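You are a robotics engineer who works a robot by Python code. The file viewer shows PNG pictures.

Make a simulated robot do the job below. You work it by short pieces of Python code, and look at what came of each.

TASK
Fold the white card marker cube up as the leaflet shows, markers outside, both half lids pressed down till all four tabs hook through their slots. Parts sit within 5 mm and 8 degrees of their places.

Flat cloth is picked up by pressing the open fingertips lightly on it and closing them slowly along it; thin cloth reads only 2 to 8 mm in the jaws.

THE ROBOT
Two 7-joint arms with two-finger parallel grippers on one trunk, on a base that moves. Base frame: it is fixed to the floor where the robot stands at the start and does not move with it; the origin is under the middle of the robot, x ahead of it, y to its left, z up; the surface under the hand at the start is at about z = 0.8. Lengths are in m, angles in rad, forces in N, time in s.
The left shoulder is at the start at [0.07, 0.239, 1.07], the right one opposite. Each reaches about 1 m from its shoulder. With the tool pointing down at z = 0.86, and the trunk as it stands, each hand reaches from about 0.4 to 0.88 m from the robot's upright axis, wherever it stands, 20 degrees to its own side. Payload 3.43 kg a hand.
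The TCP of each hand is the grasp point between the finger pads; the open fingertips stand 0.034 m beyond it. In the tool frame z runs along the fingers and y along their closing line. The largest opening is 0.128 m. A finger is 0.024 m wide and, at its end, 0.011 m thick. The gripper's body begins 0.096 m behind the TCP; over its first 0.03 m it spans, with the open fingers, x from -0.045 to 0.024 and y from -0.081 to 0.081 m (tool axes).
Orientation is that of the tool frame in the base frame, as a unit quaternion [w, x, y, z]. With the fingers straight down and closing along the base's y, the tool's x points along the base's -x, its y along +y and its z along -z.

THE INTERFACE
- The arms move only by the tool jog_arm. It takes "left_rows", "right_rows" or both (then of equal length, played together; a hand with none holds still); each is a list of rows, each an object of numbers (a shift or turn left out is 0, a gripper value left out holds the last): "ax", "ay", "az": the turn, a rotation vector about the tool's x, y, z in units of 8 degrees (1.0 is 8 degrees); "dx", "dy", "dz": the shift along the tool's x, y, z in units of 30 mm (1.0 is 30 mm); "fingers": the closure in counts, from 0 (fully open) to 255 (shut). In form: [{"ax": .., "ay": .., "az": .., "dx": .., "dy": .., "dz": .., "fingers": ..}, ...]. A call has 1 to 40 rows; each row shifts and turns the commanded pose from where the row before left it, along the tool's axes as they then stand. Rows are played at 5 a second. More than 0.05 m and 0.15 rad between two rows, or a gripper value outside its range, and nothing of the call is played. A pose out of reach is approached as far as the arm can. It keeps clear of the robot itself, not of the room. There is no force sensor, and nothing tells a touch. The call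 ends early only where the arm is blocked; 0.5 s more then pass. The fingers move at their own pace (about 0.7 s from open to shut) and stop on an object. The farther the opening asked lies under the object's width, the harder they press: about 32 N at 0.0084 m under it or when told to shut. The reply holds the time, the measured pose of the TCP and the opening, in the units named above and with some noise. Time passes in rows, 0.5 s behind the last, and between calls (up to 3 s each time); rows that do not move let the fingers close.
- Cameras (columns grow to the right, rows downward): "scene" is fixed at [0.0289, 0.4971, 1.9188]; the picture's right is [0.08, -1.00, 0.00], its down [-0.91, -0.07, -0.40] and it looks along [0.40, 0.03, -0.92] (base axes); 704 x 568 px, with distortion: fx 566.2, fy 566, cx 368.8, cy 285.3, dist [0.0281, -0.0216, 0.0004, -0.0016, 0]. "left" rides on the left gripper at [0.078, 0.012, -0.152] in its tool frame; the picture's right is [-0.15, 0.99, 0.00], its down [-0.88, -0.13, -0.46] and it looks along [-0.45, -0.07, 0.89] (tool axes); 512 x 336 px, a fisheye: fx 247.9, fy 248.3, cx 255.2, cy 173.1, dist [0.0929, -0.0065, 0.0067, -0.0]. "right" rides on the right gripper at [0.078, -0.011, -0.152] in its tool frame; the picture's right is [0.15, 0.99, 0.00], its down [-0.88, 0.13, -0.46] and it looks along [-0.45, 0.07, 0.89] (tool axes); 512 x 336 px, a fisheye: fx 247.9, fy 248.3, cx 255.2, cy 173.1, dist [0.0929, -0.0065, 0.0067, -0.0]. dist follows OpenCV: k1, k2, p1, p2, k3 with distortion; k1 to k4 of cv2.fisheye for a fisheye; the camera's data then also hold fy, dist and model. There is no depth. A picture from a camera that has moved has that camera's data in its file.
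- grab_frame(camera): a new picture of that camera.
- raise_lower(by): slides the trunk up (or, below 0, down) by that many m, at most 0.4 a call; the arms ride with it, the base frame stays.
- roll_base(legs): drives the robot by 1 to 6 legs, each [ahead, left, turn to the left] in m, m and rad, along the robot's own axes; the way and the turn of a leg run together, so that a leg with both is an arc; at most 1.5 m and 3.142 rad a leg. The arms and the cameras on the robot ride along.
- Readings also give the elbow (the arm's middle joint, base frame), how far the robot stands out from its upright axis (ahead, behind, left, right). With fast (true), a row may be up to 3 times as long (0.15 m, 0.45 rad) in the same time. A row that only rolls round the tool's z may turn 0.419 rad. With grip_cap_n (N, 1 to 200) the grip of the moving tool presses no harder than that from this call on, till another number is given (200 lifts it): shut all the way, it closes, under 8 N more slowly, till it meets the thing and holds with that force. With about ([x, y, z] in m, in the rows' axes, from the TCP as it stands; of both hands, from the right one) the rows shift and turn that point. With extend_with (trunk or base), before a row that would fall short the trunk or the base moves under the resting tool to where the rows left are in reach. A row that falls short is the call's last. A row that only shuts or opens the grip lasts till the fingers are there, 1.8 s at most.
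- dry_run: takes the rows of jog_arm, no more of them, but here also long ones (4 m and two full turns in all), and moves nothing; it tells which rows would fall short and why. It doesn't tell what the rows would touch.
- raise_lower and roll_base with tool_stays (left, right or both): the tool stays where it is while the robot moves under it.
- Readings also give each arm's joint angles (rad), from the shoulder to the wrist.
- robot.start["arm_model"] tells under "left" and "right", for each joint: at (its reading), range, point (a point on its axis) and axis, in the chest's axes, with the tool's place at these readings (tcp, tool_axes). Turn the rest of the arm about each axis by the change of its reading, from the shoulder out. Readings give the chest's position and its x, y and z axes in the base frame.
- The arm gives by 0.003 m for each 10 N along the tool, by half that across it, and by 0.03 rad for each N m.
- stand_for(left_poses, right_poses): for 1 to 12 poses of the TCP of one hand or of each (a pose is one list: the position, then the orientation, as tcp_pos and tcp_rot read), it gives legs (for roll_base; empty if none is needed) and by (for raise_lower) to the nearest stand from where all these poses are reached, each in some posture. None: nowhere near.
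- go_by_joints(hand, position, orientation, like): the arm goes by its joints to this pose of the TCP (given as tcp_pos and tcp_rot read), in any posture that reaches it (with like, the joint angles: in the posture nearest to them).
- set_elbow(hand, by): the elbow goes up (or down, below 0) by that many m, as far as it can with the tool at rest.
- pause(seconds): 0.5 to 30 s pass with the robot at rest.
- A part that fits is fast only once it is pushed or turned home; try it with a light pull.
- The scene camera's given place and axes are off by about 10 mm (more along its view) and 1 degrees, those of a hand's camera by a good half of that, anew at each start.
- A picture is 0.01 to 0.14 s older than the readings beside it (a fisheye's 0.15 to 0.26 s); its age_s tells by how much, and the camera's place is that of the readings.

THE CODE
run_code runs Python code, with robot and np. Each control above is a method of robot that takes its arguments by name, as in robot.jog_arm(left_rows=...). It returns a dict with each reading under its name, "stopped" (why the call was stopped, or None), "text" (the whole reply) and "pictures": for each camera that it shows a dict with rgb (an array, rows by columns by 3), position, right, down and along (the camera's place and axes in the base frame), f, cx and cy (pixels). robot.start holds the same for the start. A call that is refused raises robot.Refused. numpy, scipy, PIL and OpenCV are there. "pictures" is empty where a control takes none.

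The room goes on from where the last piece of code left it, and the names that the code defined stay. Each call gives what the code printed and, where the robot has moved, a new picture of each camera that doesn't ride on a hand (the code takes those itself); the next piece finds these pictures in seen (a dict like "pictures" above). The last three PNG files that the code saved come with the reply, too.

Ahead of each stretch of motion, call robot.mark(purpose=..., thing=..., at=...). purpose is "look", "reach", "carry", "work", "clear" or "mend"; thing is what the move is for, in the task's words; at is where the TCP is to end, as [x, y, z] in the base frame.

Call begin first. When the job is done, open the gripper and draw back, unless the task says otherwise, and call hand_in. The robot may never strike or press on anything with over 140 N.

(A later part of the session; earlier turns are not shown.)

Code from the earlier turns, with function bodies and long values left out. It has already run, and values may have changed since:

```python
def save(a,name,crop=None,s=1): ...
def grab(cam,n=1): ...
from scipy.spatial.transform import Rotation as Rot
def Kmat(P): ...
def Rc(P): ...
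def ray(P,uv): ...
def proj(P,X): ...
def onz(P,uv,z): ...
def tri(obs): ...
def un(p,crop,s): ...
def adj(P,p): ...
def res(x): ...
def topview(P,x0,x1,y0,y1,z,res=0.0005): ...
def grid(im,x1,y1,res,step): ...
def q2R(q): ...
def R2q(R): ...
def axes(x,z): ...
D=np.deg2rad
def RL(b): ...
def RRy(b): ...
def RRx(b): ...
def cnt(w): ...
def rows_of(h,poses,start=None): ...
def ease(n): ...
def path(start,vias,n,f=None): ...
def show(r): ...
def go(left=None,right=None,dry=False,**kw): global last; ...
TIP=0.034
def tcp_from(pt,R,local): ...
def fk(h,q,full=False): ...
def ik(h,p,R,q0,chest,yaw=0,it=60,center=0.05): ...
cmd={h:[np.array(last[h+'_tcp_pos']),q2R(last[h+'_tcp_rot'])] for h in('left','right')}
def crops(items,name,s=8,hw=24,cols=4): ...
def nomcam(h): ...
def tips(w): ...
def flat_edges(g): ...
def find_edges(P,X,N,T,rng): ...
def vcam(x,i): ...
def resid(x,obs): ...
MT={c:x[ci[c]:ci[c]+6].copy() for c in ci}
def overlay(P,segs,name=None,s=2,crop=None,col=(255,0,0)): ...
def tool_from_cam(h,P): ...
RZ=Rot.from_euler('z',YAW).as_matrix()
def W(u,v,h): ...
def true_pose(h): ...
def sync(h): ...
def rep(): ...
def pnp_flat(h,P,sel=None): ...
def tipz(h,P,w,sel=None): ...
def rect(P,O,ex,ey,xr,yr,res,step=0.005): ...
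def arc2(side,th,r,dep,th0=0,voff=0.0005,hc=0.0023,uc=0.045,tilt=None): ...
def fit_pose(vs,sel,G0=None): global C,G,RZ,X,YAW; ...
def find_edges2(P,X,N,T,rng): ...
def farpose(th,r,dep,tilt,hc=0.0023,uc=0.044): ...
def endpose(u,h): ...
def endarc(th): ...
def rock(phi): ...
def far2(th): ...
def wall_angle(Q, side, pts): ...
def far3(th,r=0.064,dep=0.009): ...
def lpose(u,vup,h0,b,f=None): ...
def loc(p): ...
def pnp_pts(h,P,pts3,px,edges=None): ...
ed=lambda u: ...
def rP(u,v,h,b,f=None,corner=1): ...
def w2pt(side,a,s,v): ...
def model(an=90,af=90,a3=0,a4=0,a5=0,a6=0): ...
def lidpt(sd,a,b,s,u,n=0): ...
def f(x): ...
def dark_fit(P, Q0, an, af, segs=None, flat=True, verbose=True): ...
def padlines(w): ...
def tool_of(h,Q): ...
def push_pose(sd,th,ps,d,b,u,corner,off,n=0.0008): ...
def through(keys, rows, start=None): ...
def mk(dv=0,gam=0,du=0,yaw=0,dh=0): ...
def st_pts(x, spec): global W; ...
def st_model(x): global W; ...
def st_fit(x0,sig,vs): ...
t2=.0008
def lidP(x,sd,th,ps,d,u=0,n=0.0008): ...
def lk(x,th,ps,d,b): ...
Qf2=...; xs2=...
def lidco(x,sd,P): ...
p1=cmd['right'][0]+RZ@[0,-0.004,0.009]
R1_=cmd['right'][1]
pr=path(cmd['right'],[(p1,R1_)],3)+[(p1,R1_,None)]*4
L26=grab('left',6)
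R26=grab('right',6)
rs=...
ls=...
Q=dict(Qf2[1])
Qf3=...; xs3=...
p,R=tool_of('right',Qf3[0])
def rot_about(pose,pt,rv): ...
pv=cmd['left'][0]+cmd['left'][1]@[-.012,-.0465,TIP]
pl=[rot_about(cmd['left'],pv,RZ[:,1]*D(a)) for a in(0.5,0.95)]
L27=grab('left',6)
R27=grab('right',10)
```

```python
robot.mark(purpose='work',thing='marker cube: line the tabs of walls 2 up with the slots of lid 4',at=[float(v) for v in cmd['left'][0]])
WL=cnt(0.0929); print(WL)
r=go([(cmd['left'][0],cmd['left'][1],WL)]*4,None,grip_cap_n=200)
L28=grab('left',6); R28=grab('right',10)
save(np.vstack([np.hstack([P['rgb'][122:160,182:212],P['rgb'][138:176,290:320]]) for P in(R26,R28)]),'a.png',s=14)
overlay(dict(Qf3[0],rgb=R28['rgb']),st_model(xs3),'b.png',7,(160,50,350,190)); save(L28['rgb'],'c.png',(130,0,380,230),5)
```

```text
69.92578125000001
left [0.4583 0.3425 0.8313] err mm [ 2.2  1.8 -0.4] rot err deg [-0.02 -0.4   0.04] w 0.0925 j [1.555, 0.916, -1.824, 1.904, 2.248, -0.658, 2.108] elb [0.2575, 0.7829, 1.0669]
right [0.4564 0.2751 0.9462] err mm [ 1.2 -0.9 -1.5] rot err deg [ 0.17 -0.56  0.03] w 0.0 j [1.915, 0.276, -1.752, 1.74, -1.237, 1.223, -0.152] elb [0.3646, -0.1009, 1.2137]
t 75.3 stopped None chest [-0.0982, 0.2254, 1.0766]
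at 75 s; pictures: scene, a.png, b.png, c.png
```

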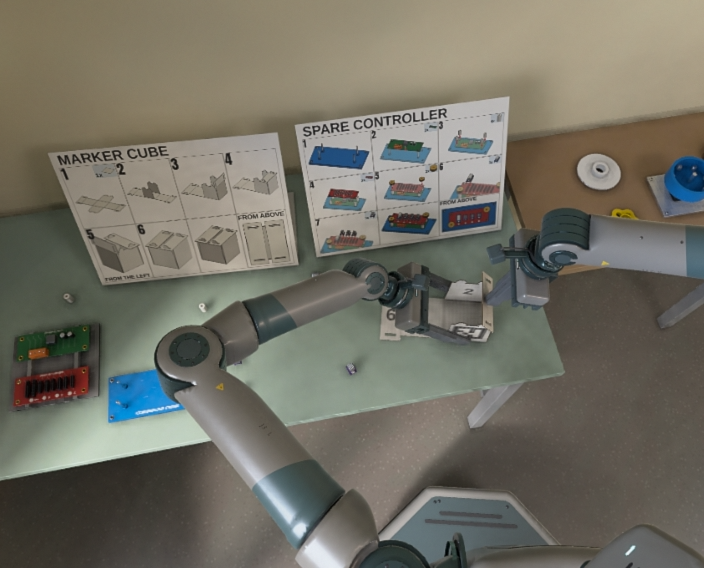

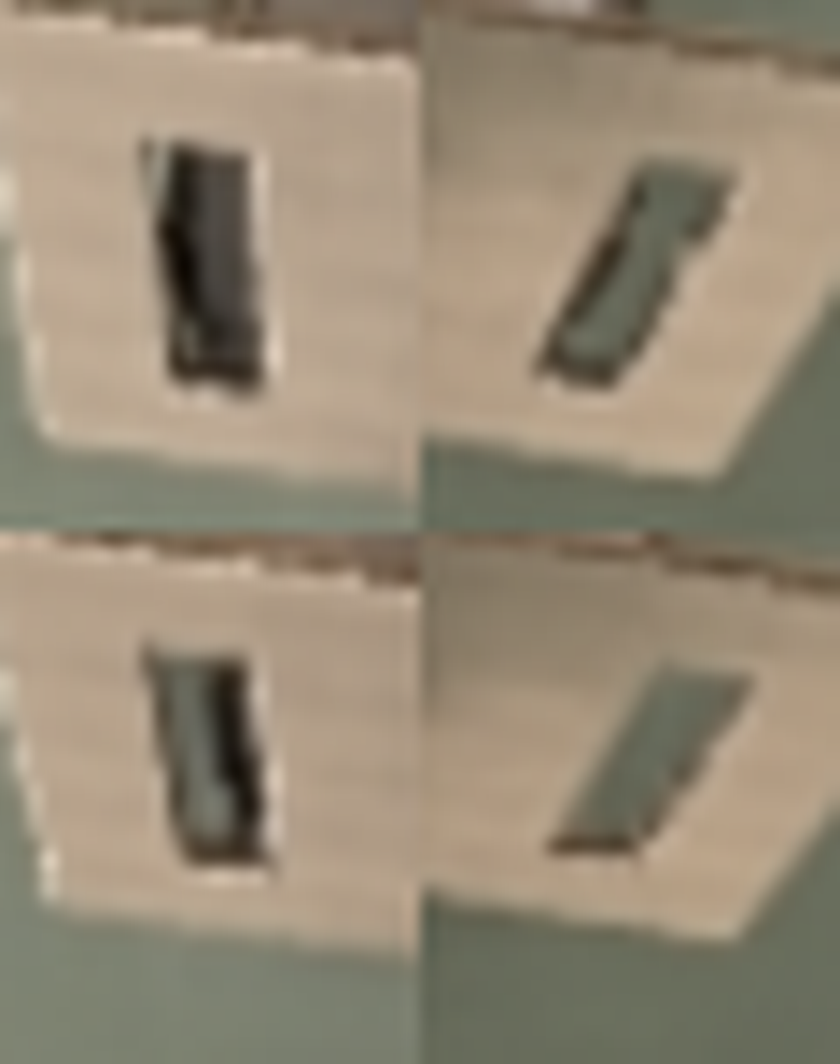

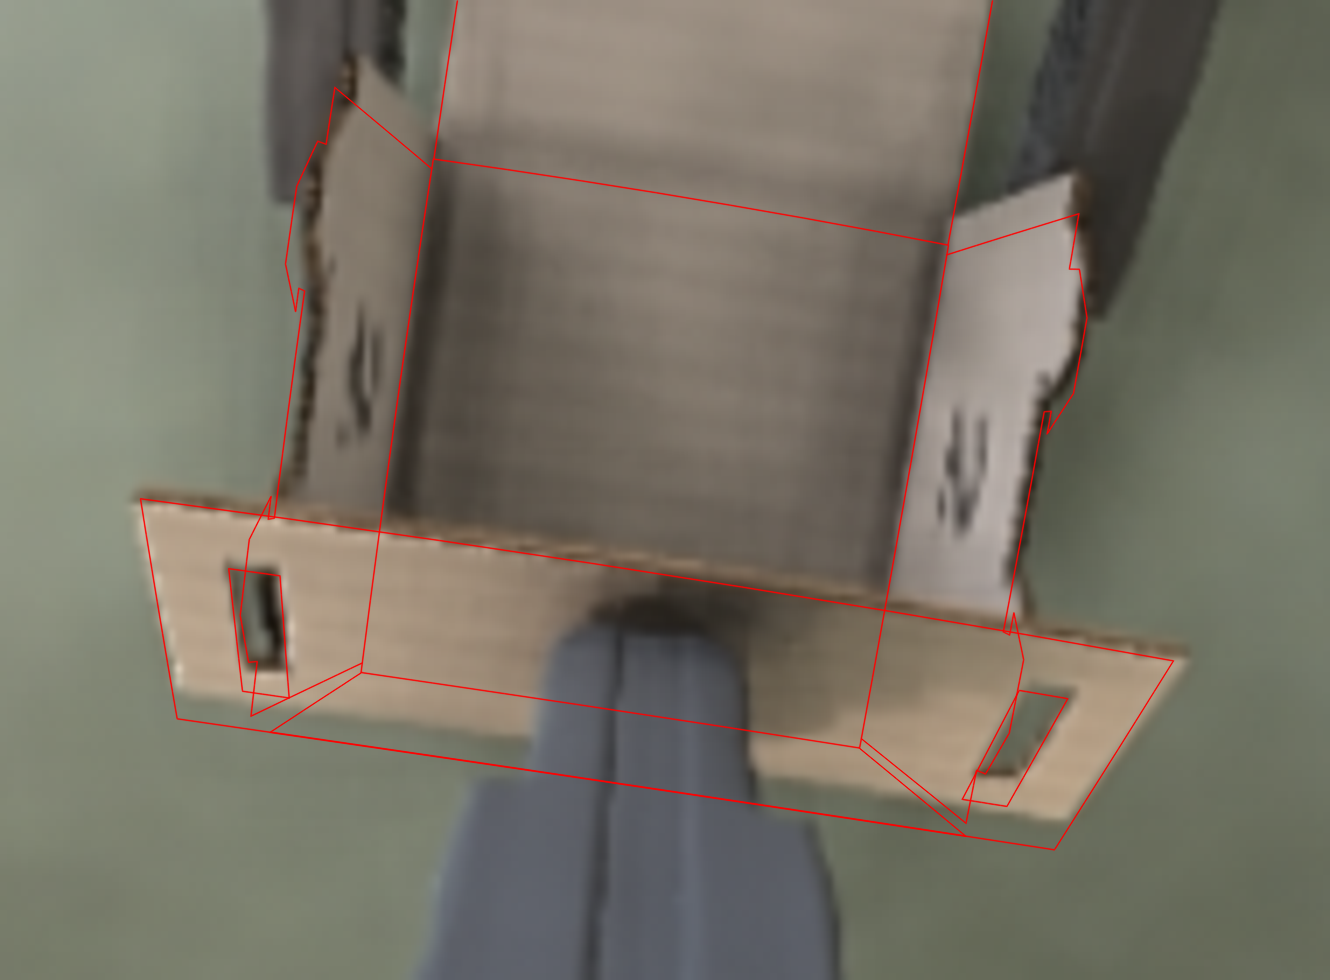

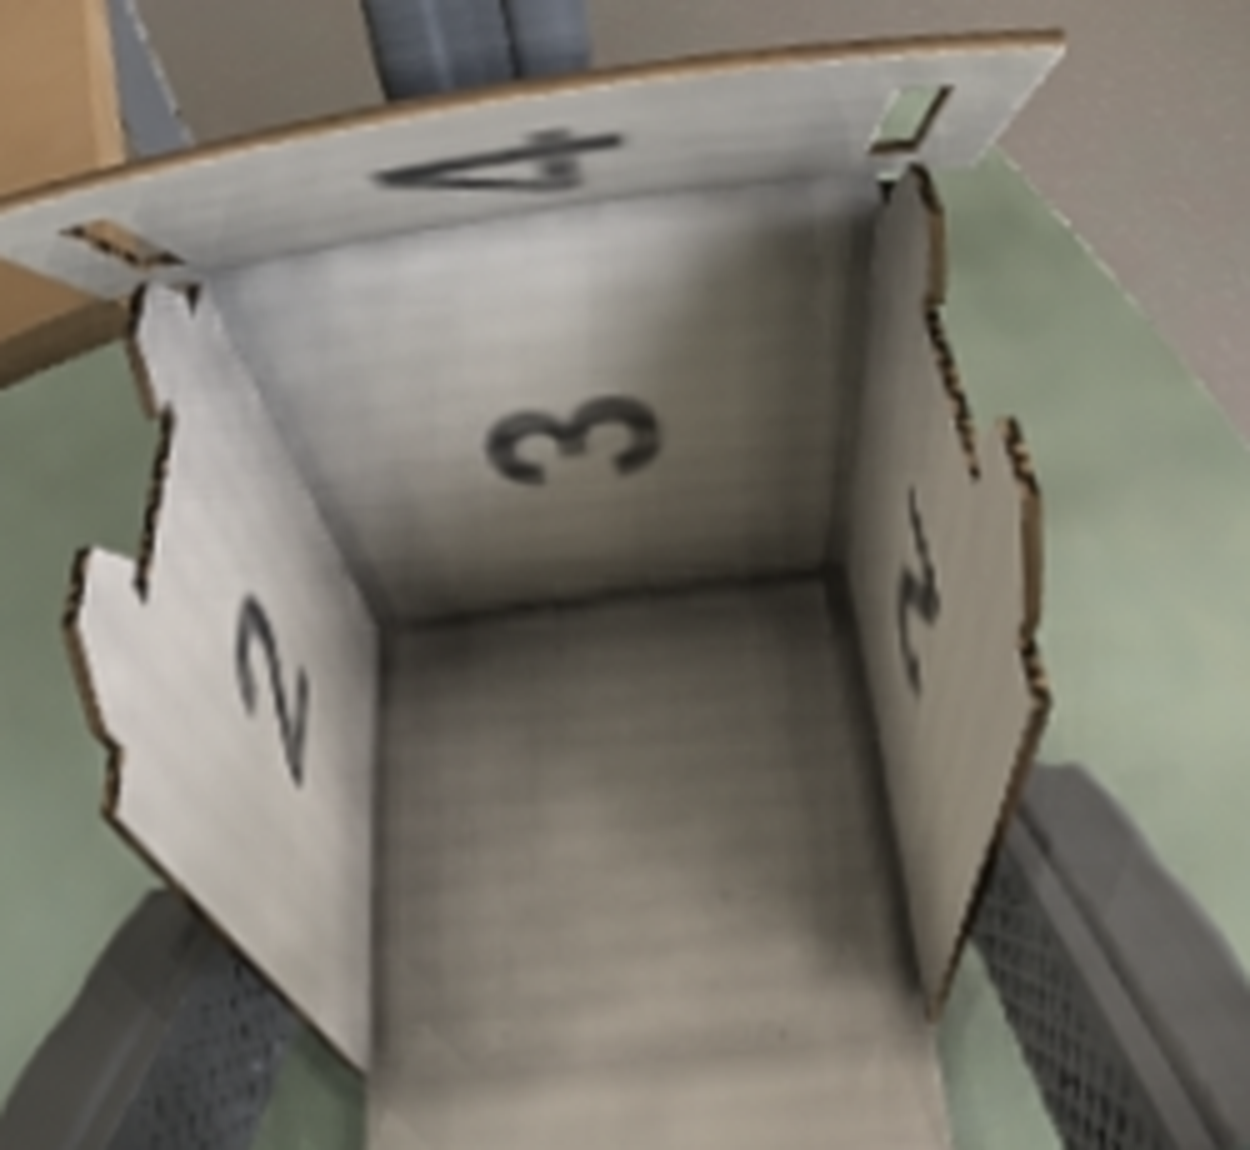

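```python
rs=[(('l',-1,.0412,-.0566,0),(133,495)),(('l',-1,.0412,.0566,0),(1188,657)),(('l',-1,0,-.0566,t2),(177,690)),(('l',-1,0,.0566,t2),(1066,821)),
    (('l',-1,.0314,-.0476,t2),(225,563)),(('l',-1,.0314,-.0418,t2),(279,569)),(('l',-1,.0081,-.0418,t2),(289,674)),(('l',-1,.0314,.0418,t2),(1024,686)),(('l',-1,.0314,.0476,t2),(1076,691)),(('l',-1,.0081,.0476,t2),(1017,779)),
    (('w',-1,.088,.039),(351,56)),(('w',1,.088,.039),(1078,172)),(('w',1,0,.043),(950,219))]
ls=[(('w',1,.088,.039),(110,815)),(('w',1,.1005,.025),(70,625)),(('w',1,.1005,.016),(82,553)),(('w',1,.1005,-.025),(140,288)),(('w',-1,.088,.039),(1043,703)),(('w',-1,.1005,.016),(1010,422)),(('w',-1,.1005,-.025),(918,168)),
    (('l',-1,.0412,-.0566,0),(1063,36)),(('w',-1,0,.043),(933,1015)),(('w',1,0,.043),(362,1072)),(('w',1,0.001,-.044),(381,628)),(('l',-1,0,-.0566,-t2),(976,163)),(('l',-1,.0314,.0476,-t2),(62,232)),(('l',-1,.0314,-.0476,-t2),(954,86))]
pv=cmd['left'][0]+cmd['left'][1]@[-.012,-.0465,TIP]
def cam_rot(Q,pt,rv,rgb):
    Rr_=Rot.from_rotvec(rv).as_matrix(); Q=dict(Q); Q['position']=pt+Rr_@(Q['position']-pt)
    for k in('right','down','along'): Q[k]=Rr_@Q[k]
    Q['rgb']=rgb; return Q
Q=cam_rot(Qf3[1],pv,RZ[:,1]*D(0.75),L28['rgb'])
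xs4,Qf4=st_fit(xs3,np.array([.02,3,.002,2,3,3,10,30,10,2]),[(dict(Qf3[0],rgb=R28['rgb']),[a for a,b in rs],np.array([un(b,(160,50),7) for a,b in rs])),(Q,[a for a,b in ls],np.array([un(b,(130,0),5) for a,b in ls]))])
for sd in(-1,1): print(sd,lidco(xs4,-1,st_pts(xs4,[('w',sd,.1005,-.025)])[0])*1e3)
p,R=tool_of('right',Qf4[0]); print('P',lidco(xs4,-1,p+R@[.012,0,TIP])*1e3,loc(p+R@[.012,0,TIP]),p-cmd['right'][0])
overlay(Qf4[0],st_model(xs4),'b.png',7,(160,50,350,190)); overlay(Qf4[1],st_model(xs4),'a.png',5,(130,0,380,230))
```

```text
dv,gam,du,yaw,an,af,a3,a4,a5,a6 [ 0.0163 -0.1015  0.0001 -0.3784 89.3687 90.0499 92.84   35.0674  5.1645 -0.0006] cost 15.483970924643906
[[ 0.0001  0.0003  0.0008 -0.0007  0.0001 -0.0002]
 [ 0.0002  0.0002 -0.0005 -0.0004 -0.0009  0.0008]]
-1 [ 18.2217 -45.8074  -5.165 ]
1 [18.2265 44.6124 -5.1613]
P [31.1657 -0.3274  2.1313] [-0.0004 -0.0067  0.1165] [-0.0006 -0.0006 -0.0006]
at 75 s; pictures: b.png, a.png
```

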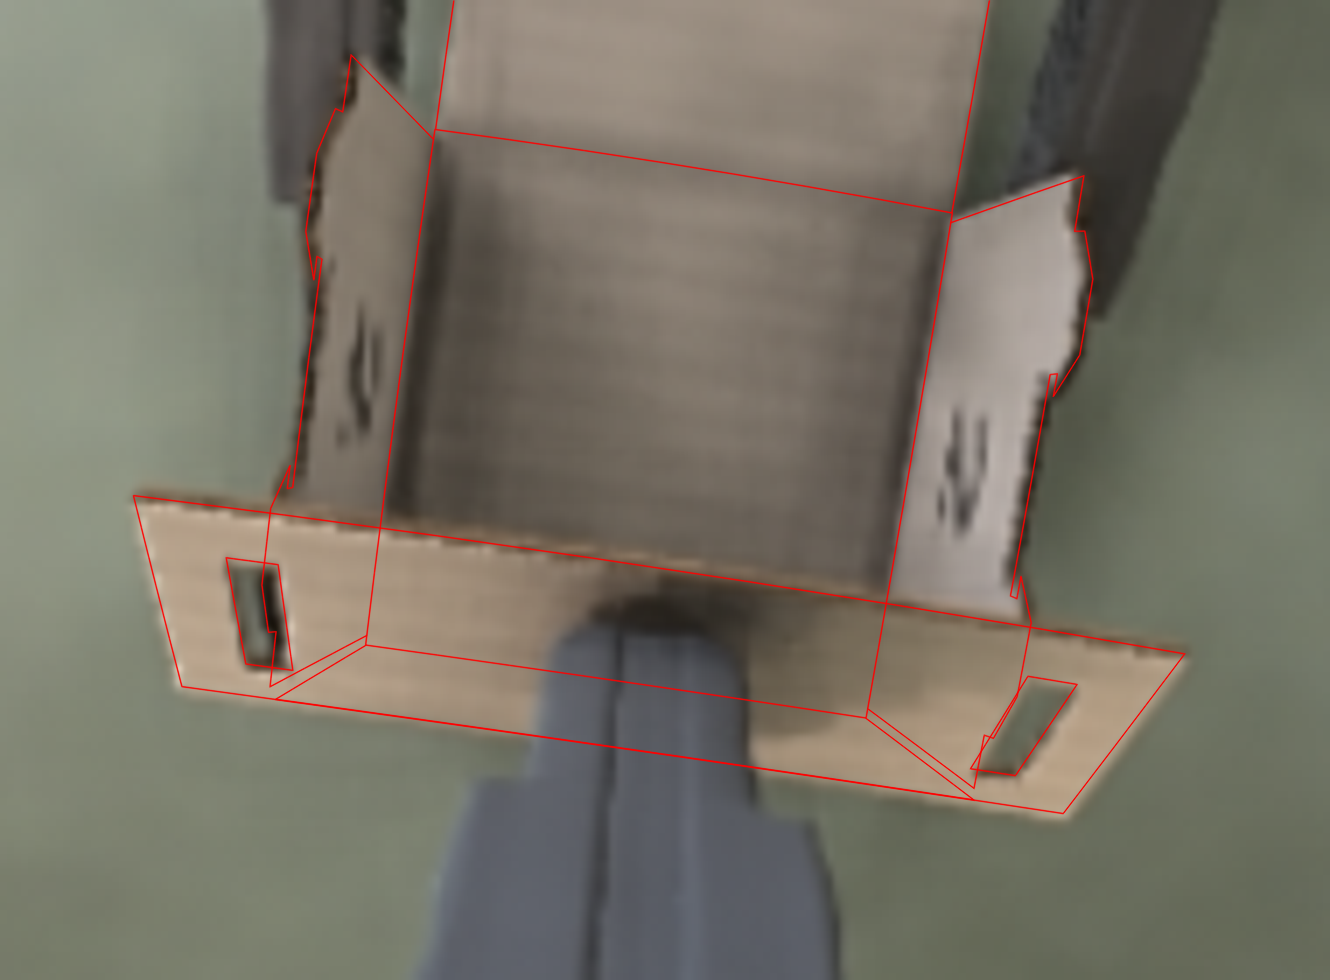

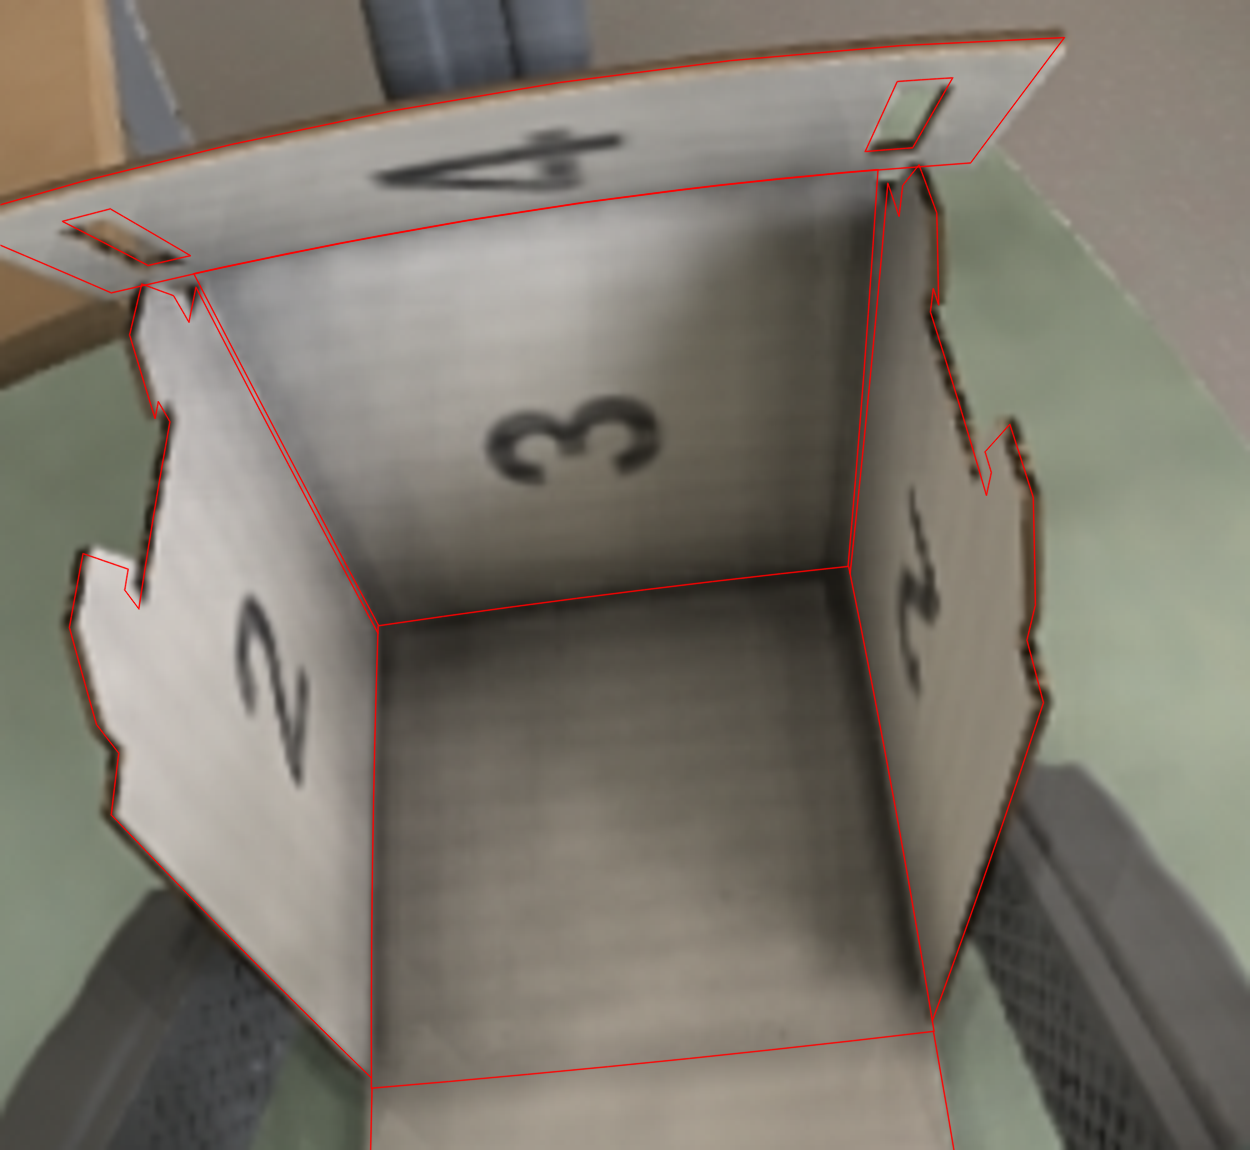

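```python
Pc=cmd['right'][0]+cmd['right'][1]@[.012,0,TIP]; dP=0.0312
off=lidP(xs4,-1,xs4[6],xs4[7],dP)-Pc; off[0]=0; print(off)
pr=through([lk(xs4,92.4,46,dP,11),lk(xs4,92.0,58,dP,9)],[3,3],cmd['right'])
for p,R,_ in pr: print(loc(p+off+R@[.012,0,TIP])*1e3)
robot.mark(purpose='work',thing='marker cube: press lid 4 down over the tabs',at=[float(v) for v in pr[-1][0]])
r=go(None,pr)
L29=grab('left',4); R29=grab('right',6); y=xs4.copy(); y[6:8]=92,58
overlay(dict(Qf4[1],rgb=L29['rgb']),st_model(y),'a.png',5,(130,0,380,230)); save(R29['rgb'],'c.png',(160,50,350,190),7)
```

```text
[ 0.      0.0007 -0.0012]
[ -0.0507  -4.4916 114.527 ]
[ -0.0349  -3.297  113.2702]
[ -0.0223  -2.0836 111.9228]
[ -0.0125  -1.0329 110.3676]
[ -0.0054   0.0355 108.7   ]
[ -0.0011   1.1213 106.9325]
left [0.4583 0.3425 0.8313] err mm [ 2.2  1.8 -0.4] rot err deg [-0.02 -0.47 -0.1 ] w 0.0925 j [1.555, 0.916, -1.824, 1.904, 2.248, -0.658, 2.108] elb [0.2575, 0.7829, 1.0669]
right [0.4561 0.2851 0.941 ] err mm [0.7 0.6 1.1] rot err deg [ 0.32 -0.67  0.04] w 0.0 j [1.92, 0.229, -1.768, 1.712, -1.239, 1.251, -0.14] elb [0.366, -0.0838, 1.2165]
t 76.9 stopped None chest [-0.0982, 0.2254, 1.0766]
at 77 s; pictures: scene, a.png, c.png
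```

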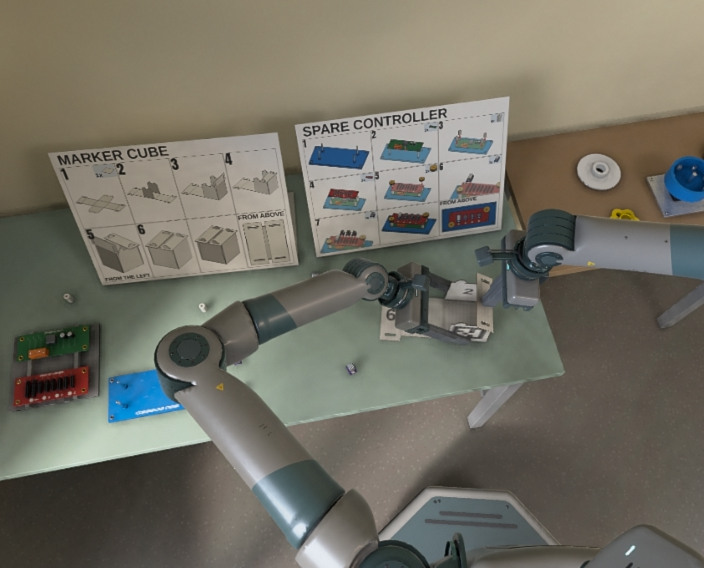

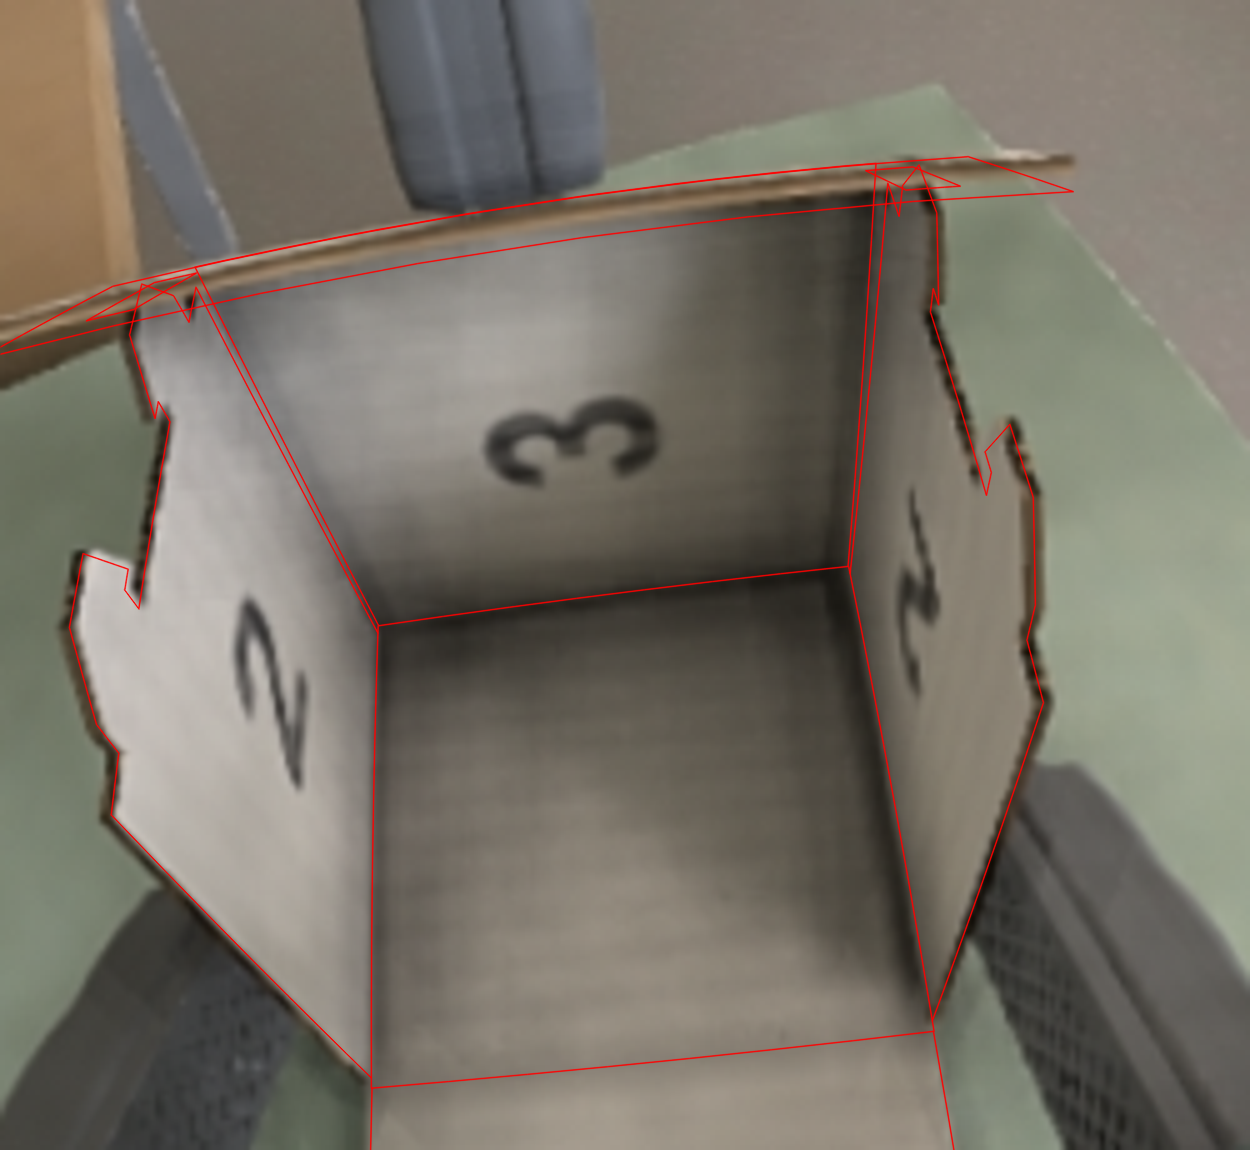

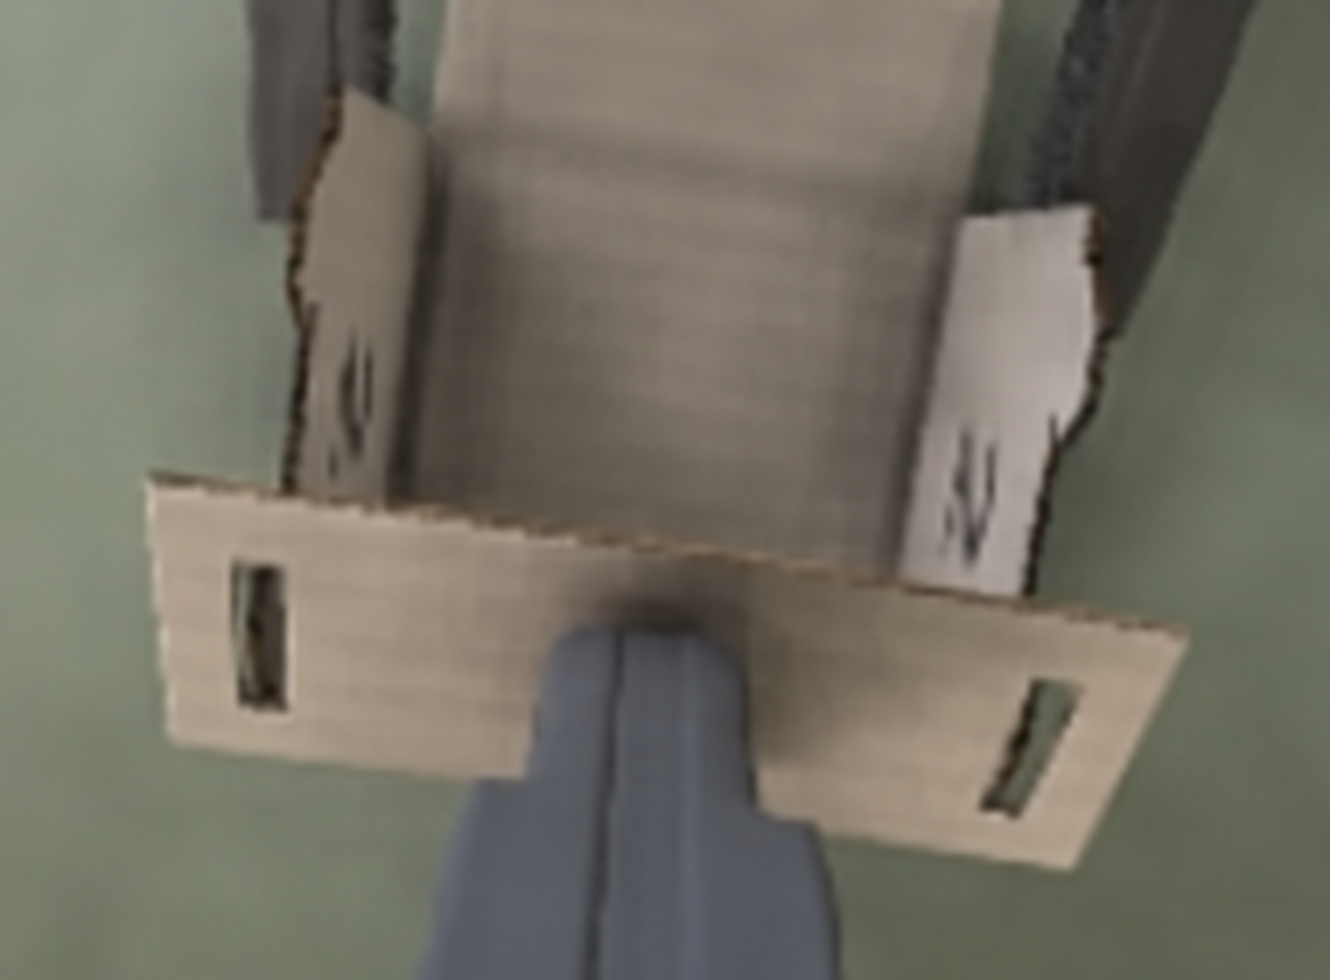

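```python
k=[lk(xs4,91.9,74,dP,4),lk(xs4,91.6,88.4,dP,-1)]
k[0]=(k[0][0]+[0,0,-.001],k[0][1]); k[1]=(k[1][0]+[0,0,-.002],k[1][1])
pr=through(k,[3,4],cmd['right'])
for p,R,_ in pr: print(loc(p+off+R@[.012,0,TIP])*1e3)
robot.mark(purpose='work',thing='marker cube: press lid 4 down over the tabs',at=[float(v) for v in pr[-1][0]])
r=go(None,pr); rep()
L30=grab('left',6); R30=grab('right',6); y=xs4.copy(); y[6:8]=91.6,88.4
overlay(dict(Qf4[1],rgb=L30['rgb']),st_model(y),'a.png',6,(130,10,350,150)); save(L30['rgb'],'b.png',(130,10,350,150),6); save(R30['rgb'],'c.png',(160,50,350,190),7)
```

```text
[  0.0084   2.6232 103.7332]
[  0.0162   3.7857 100.7471]
[ 0.0207  4.4245 98.0275]
[ 0.0233  4.9358 95.6293]
[ 0.0254  5.289  93.383 ]
[ 0.0263  5.3799 91.3187]
[ 0.0252  5.1048 89.4663]
left [0.4583 0.3425 0.8313] err mm [ 2.2  1.8 -0.4] rot err deg [-0.02 -0.47 -0.1 ] w 0.0927 j [1.555, 0.915, -1.824, 1.904, 2.248, -0.658, 2.107] elb [0.2575, 0.7829, 1.0669]
right [0.4562 0.2943 0.9263] err mm [0.6 0.1 1.4] rot err deg [ 0.02 -0.49  0.1 ] w 0.0 j [1.936, 0.099, -1.819, 1.609, -1.222, 1.374, -0.133] elb [0.3692, -0.0263, 1.2249]
t 78.8 stopped None chest [-0.0985, 0.2256, 1.0767]
left cam-derived [0.4565 0.3422 0.831 ] err mm [ 0.42  1.51 -0.67] rot [-0.07 -0.5   0.04] tips z [0.8192 0.8003 0.8199 0.801 ]
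right cam-derived [0.4549 0.2965 0.9268] err mm [-0.72  2.23  1.89] rot [ 0.23 -0.59  0.17] tips z [0.8926 0.8929 0.8926 0.8929]
at 79 s; pictures: scene, a.png, b.png, c.png
```

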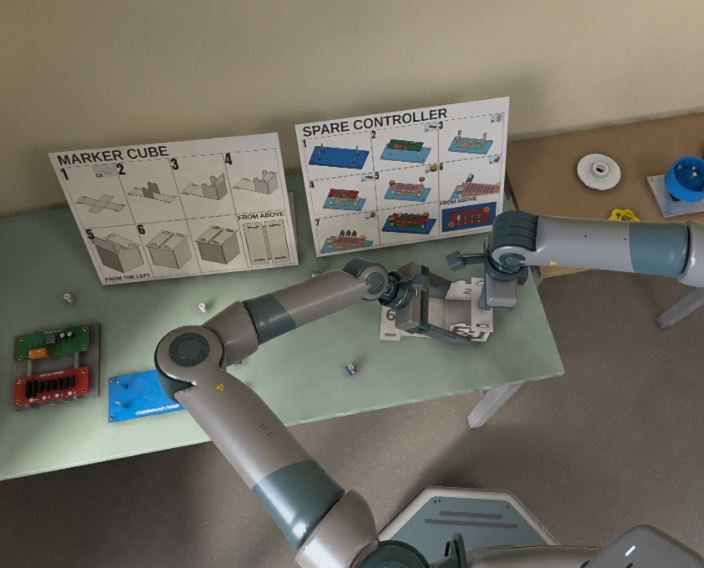

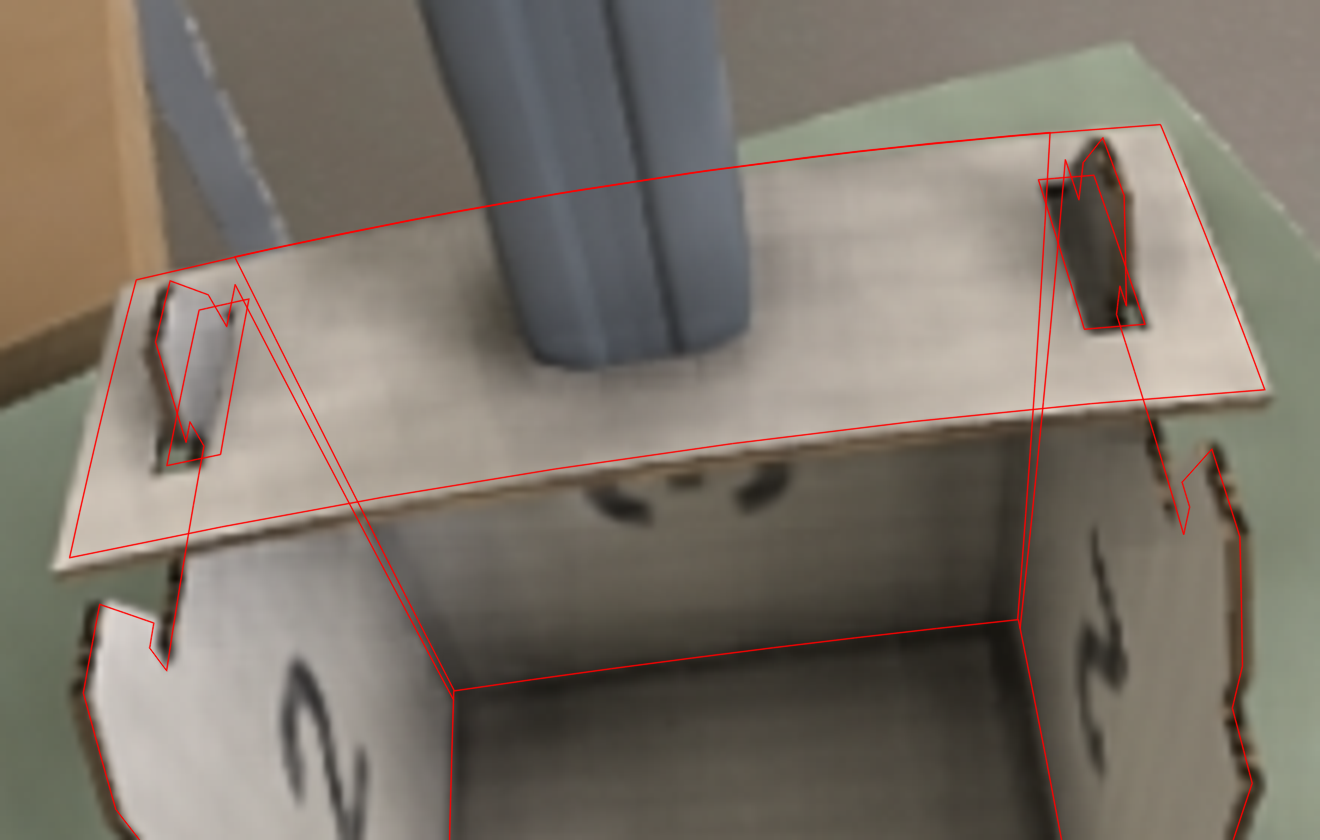

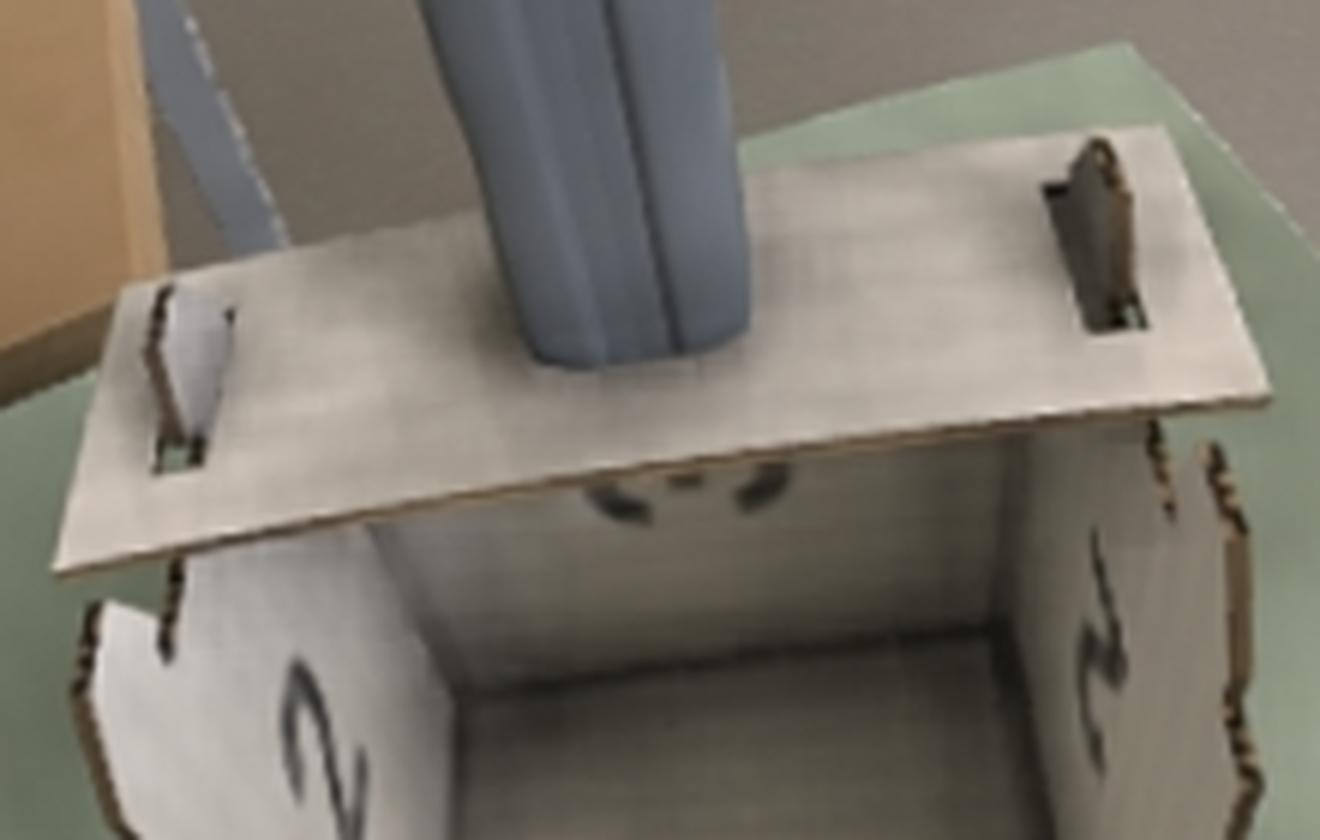

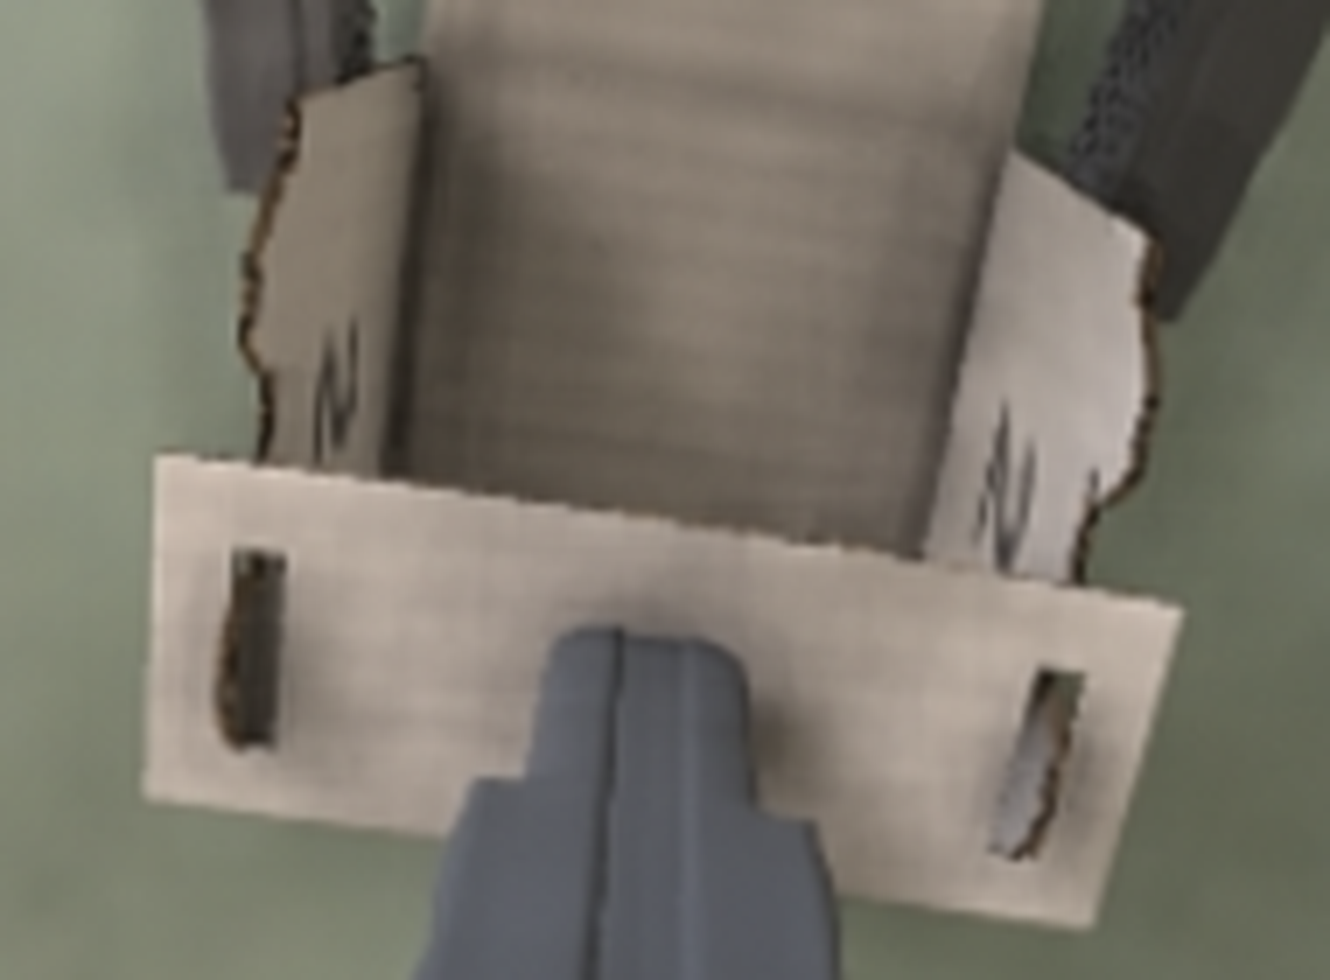

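```python
p1=cmd['right'][0]+RZ@[0,-0.0058,0.0002]
robot.mark(purpose='work',thing='marker cube: seat lid 4 under the hooks of the tabs',at=[float(v) for v in p1])
r=go(None,path(cmd['right'],[(p1,cmd['right'][1])],4)); rep()
L31=grab('left',6); R31=grab('right',6); y=xs4.copy(); y[6:8]=89.5,90.5
overlay(dict(Qf4[1],rgb=L31['rgb']),st_model(y),'a.png',6,(130,10,350,150)); save(L31['rgb'],'b.png',(130,10,350,150),6); save(R31['rgb'],'c.png',(160,50,350,190),7)
```

```text
left [0.4582 0.3424 0.8313] err mm [ 2.1  1.7 -0.4] rot err deg [ 0.09 -0.44  0.15] w 0.0927 j [1.555, 0.915, -1.824, 1.904, 2.248, -0.656, 2.11] elb [0.2566, 0.7822, 1.0663]
right [0.4566 0.2903 0.9267] err mm [1.1 1.9 1.6] rot err deg [ 0.27 -0.58  0.18] w 0.0 j [1.937, 0.113, -1.819, 1.623, -1.225, 1.37, -0.131] elb [0.3683, -0.0322, 1.2246]
t 80.1 stopped None chest [-0.0985, 0.2259, 1.0766]
left cam-derived [0.4565 0.3421 0.831 ] err mm [ 0.36  1.39 -0.61] rot [-0.04 -0.46  0.09] tips z [0.8192 0.8003 0.82   0.8011]
right cam-derived [0.4546 0.2897 0.9271] err mm [-0.9   1.28  1.96] rot [ 0.55 -0.68  0.16] tips z [0.893  0.8931 0.893  0.8931]
at 80 s; pictures: scene, a.png, b.png, c.png
```

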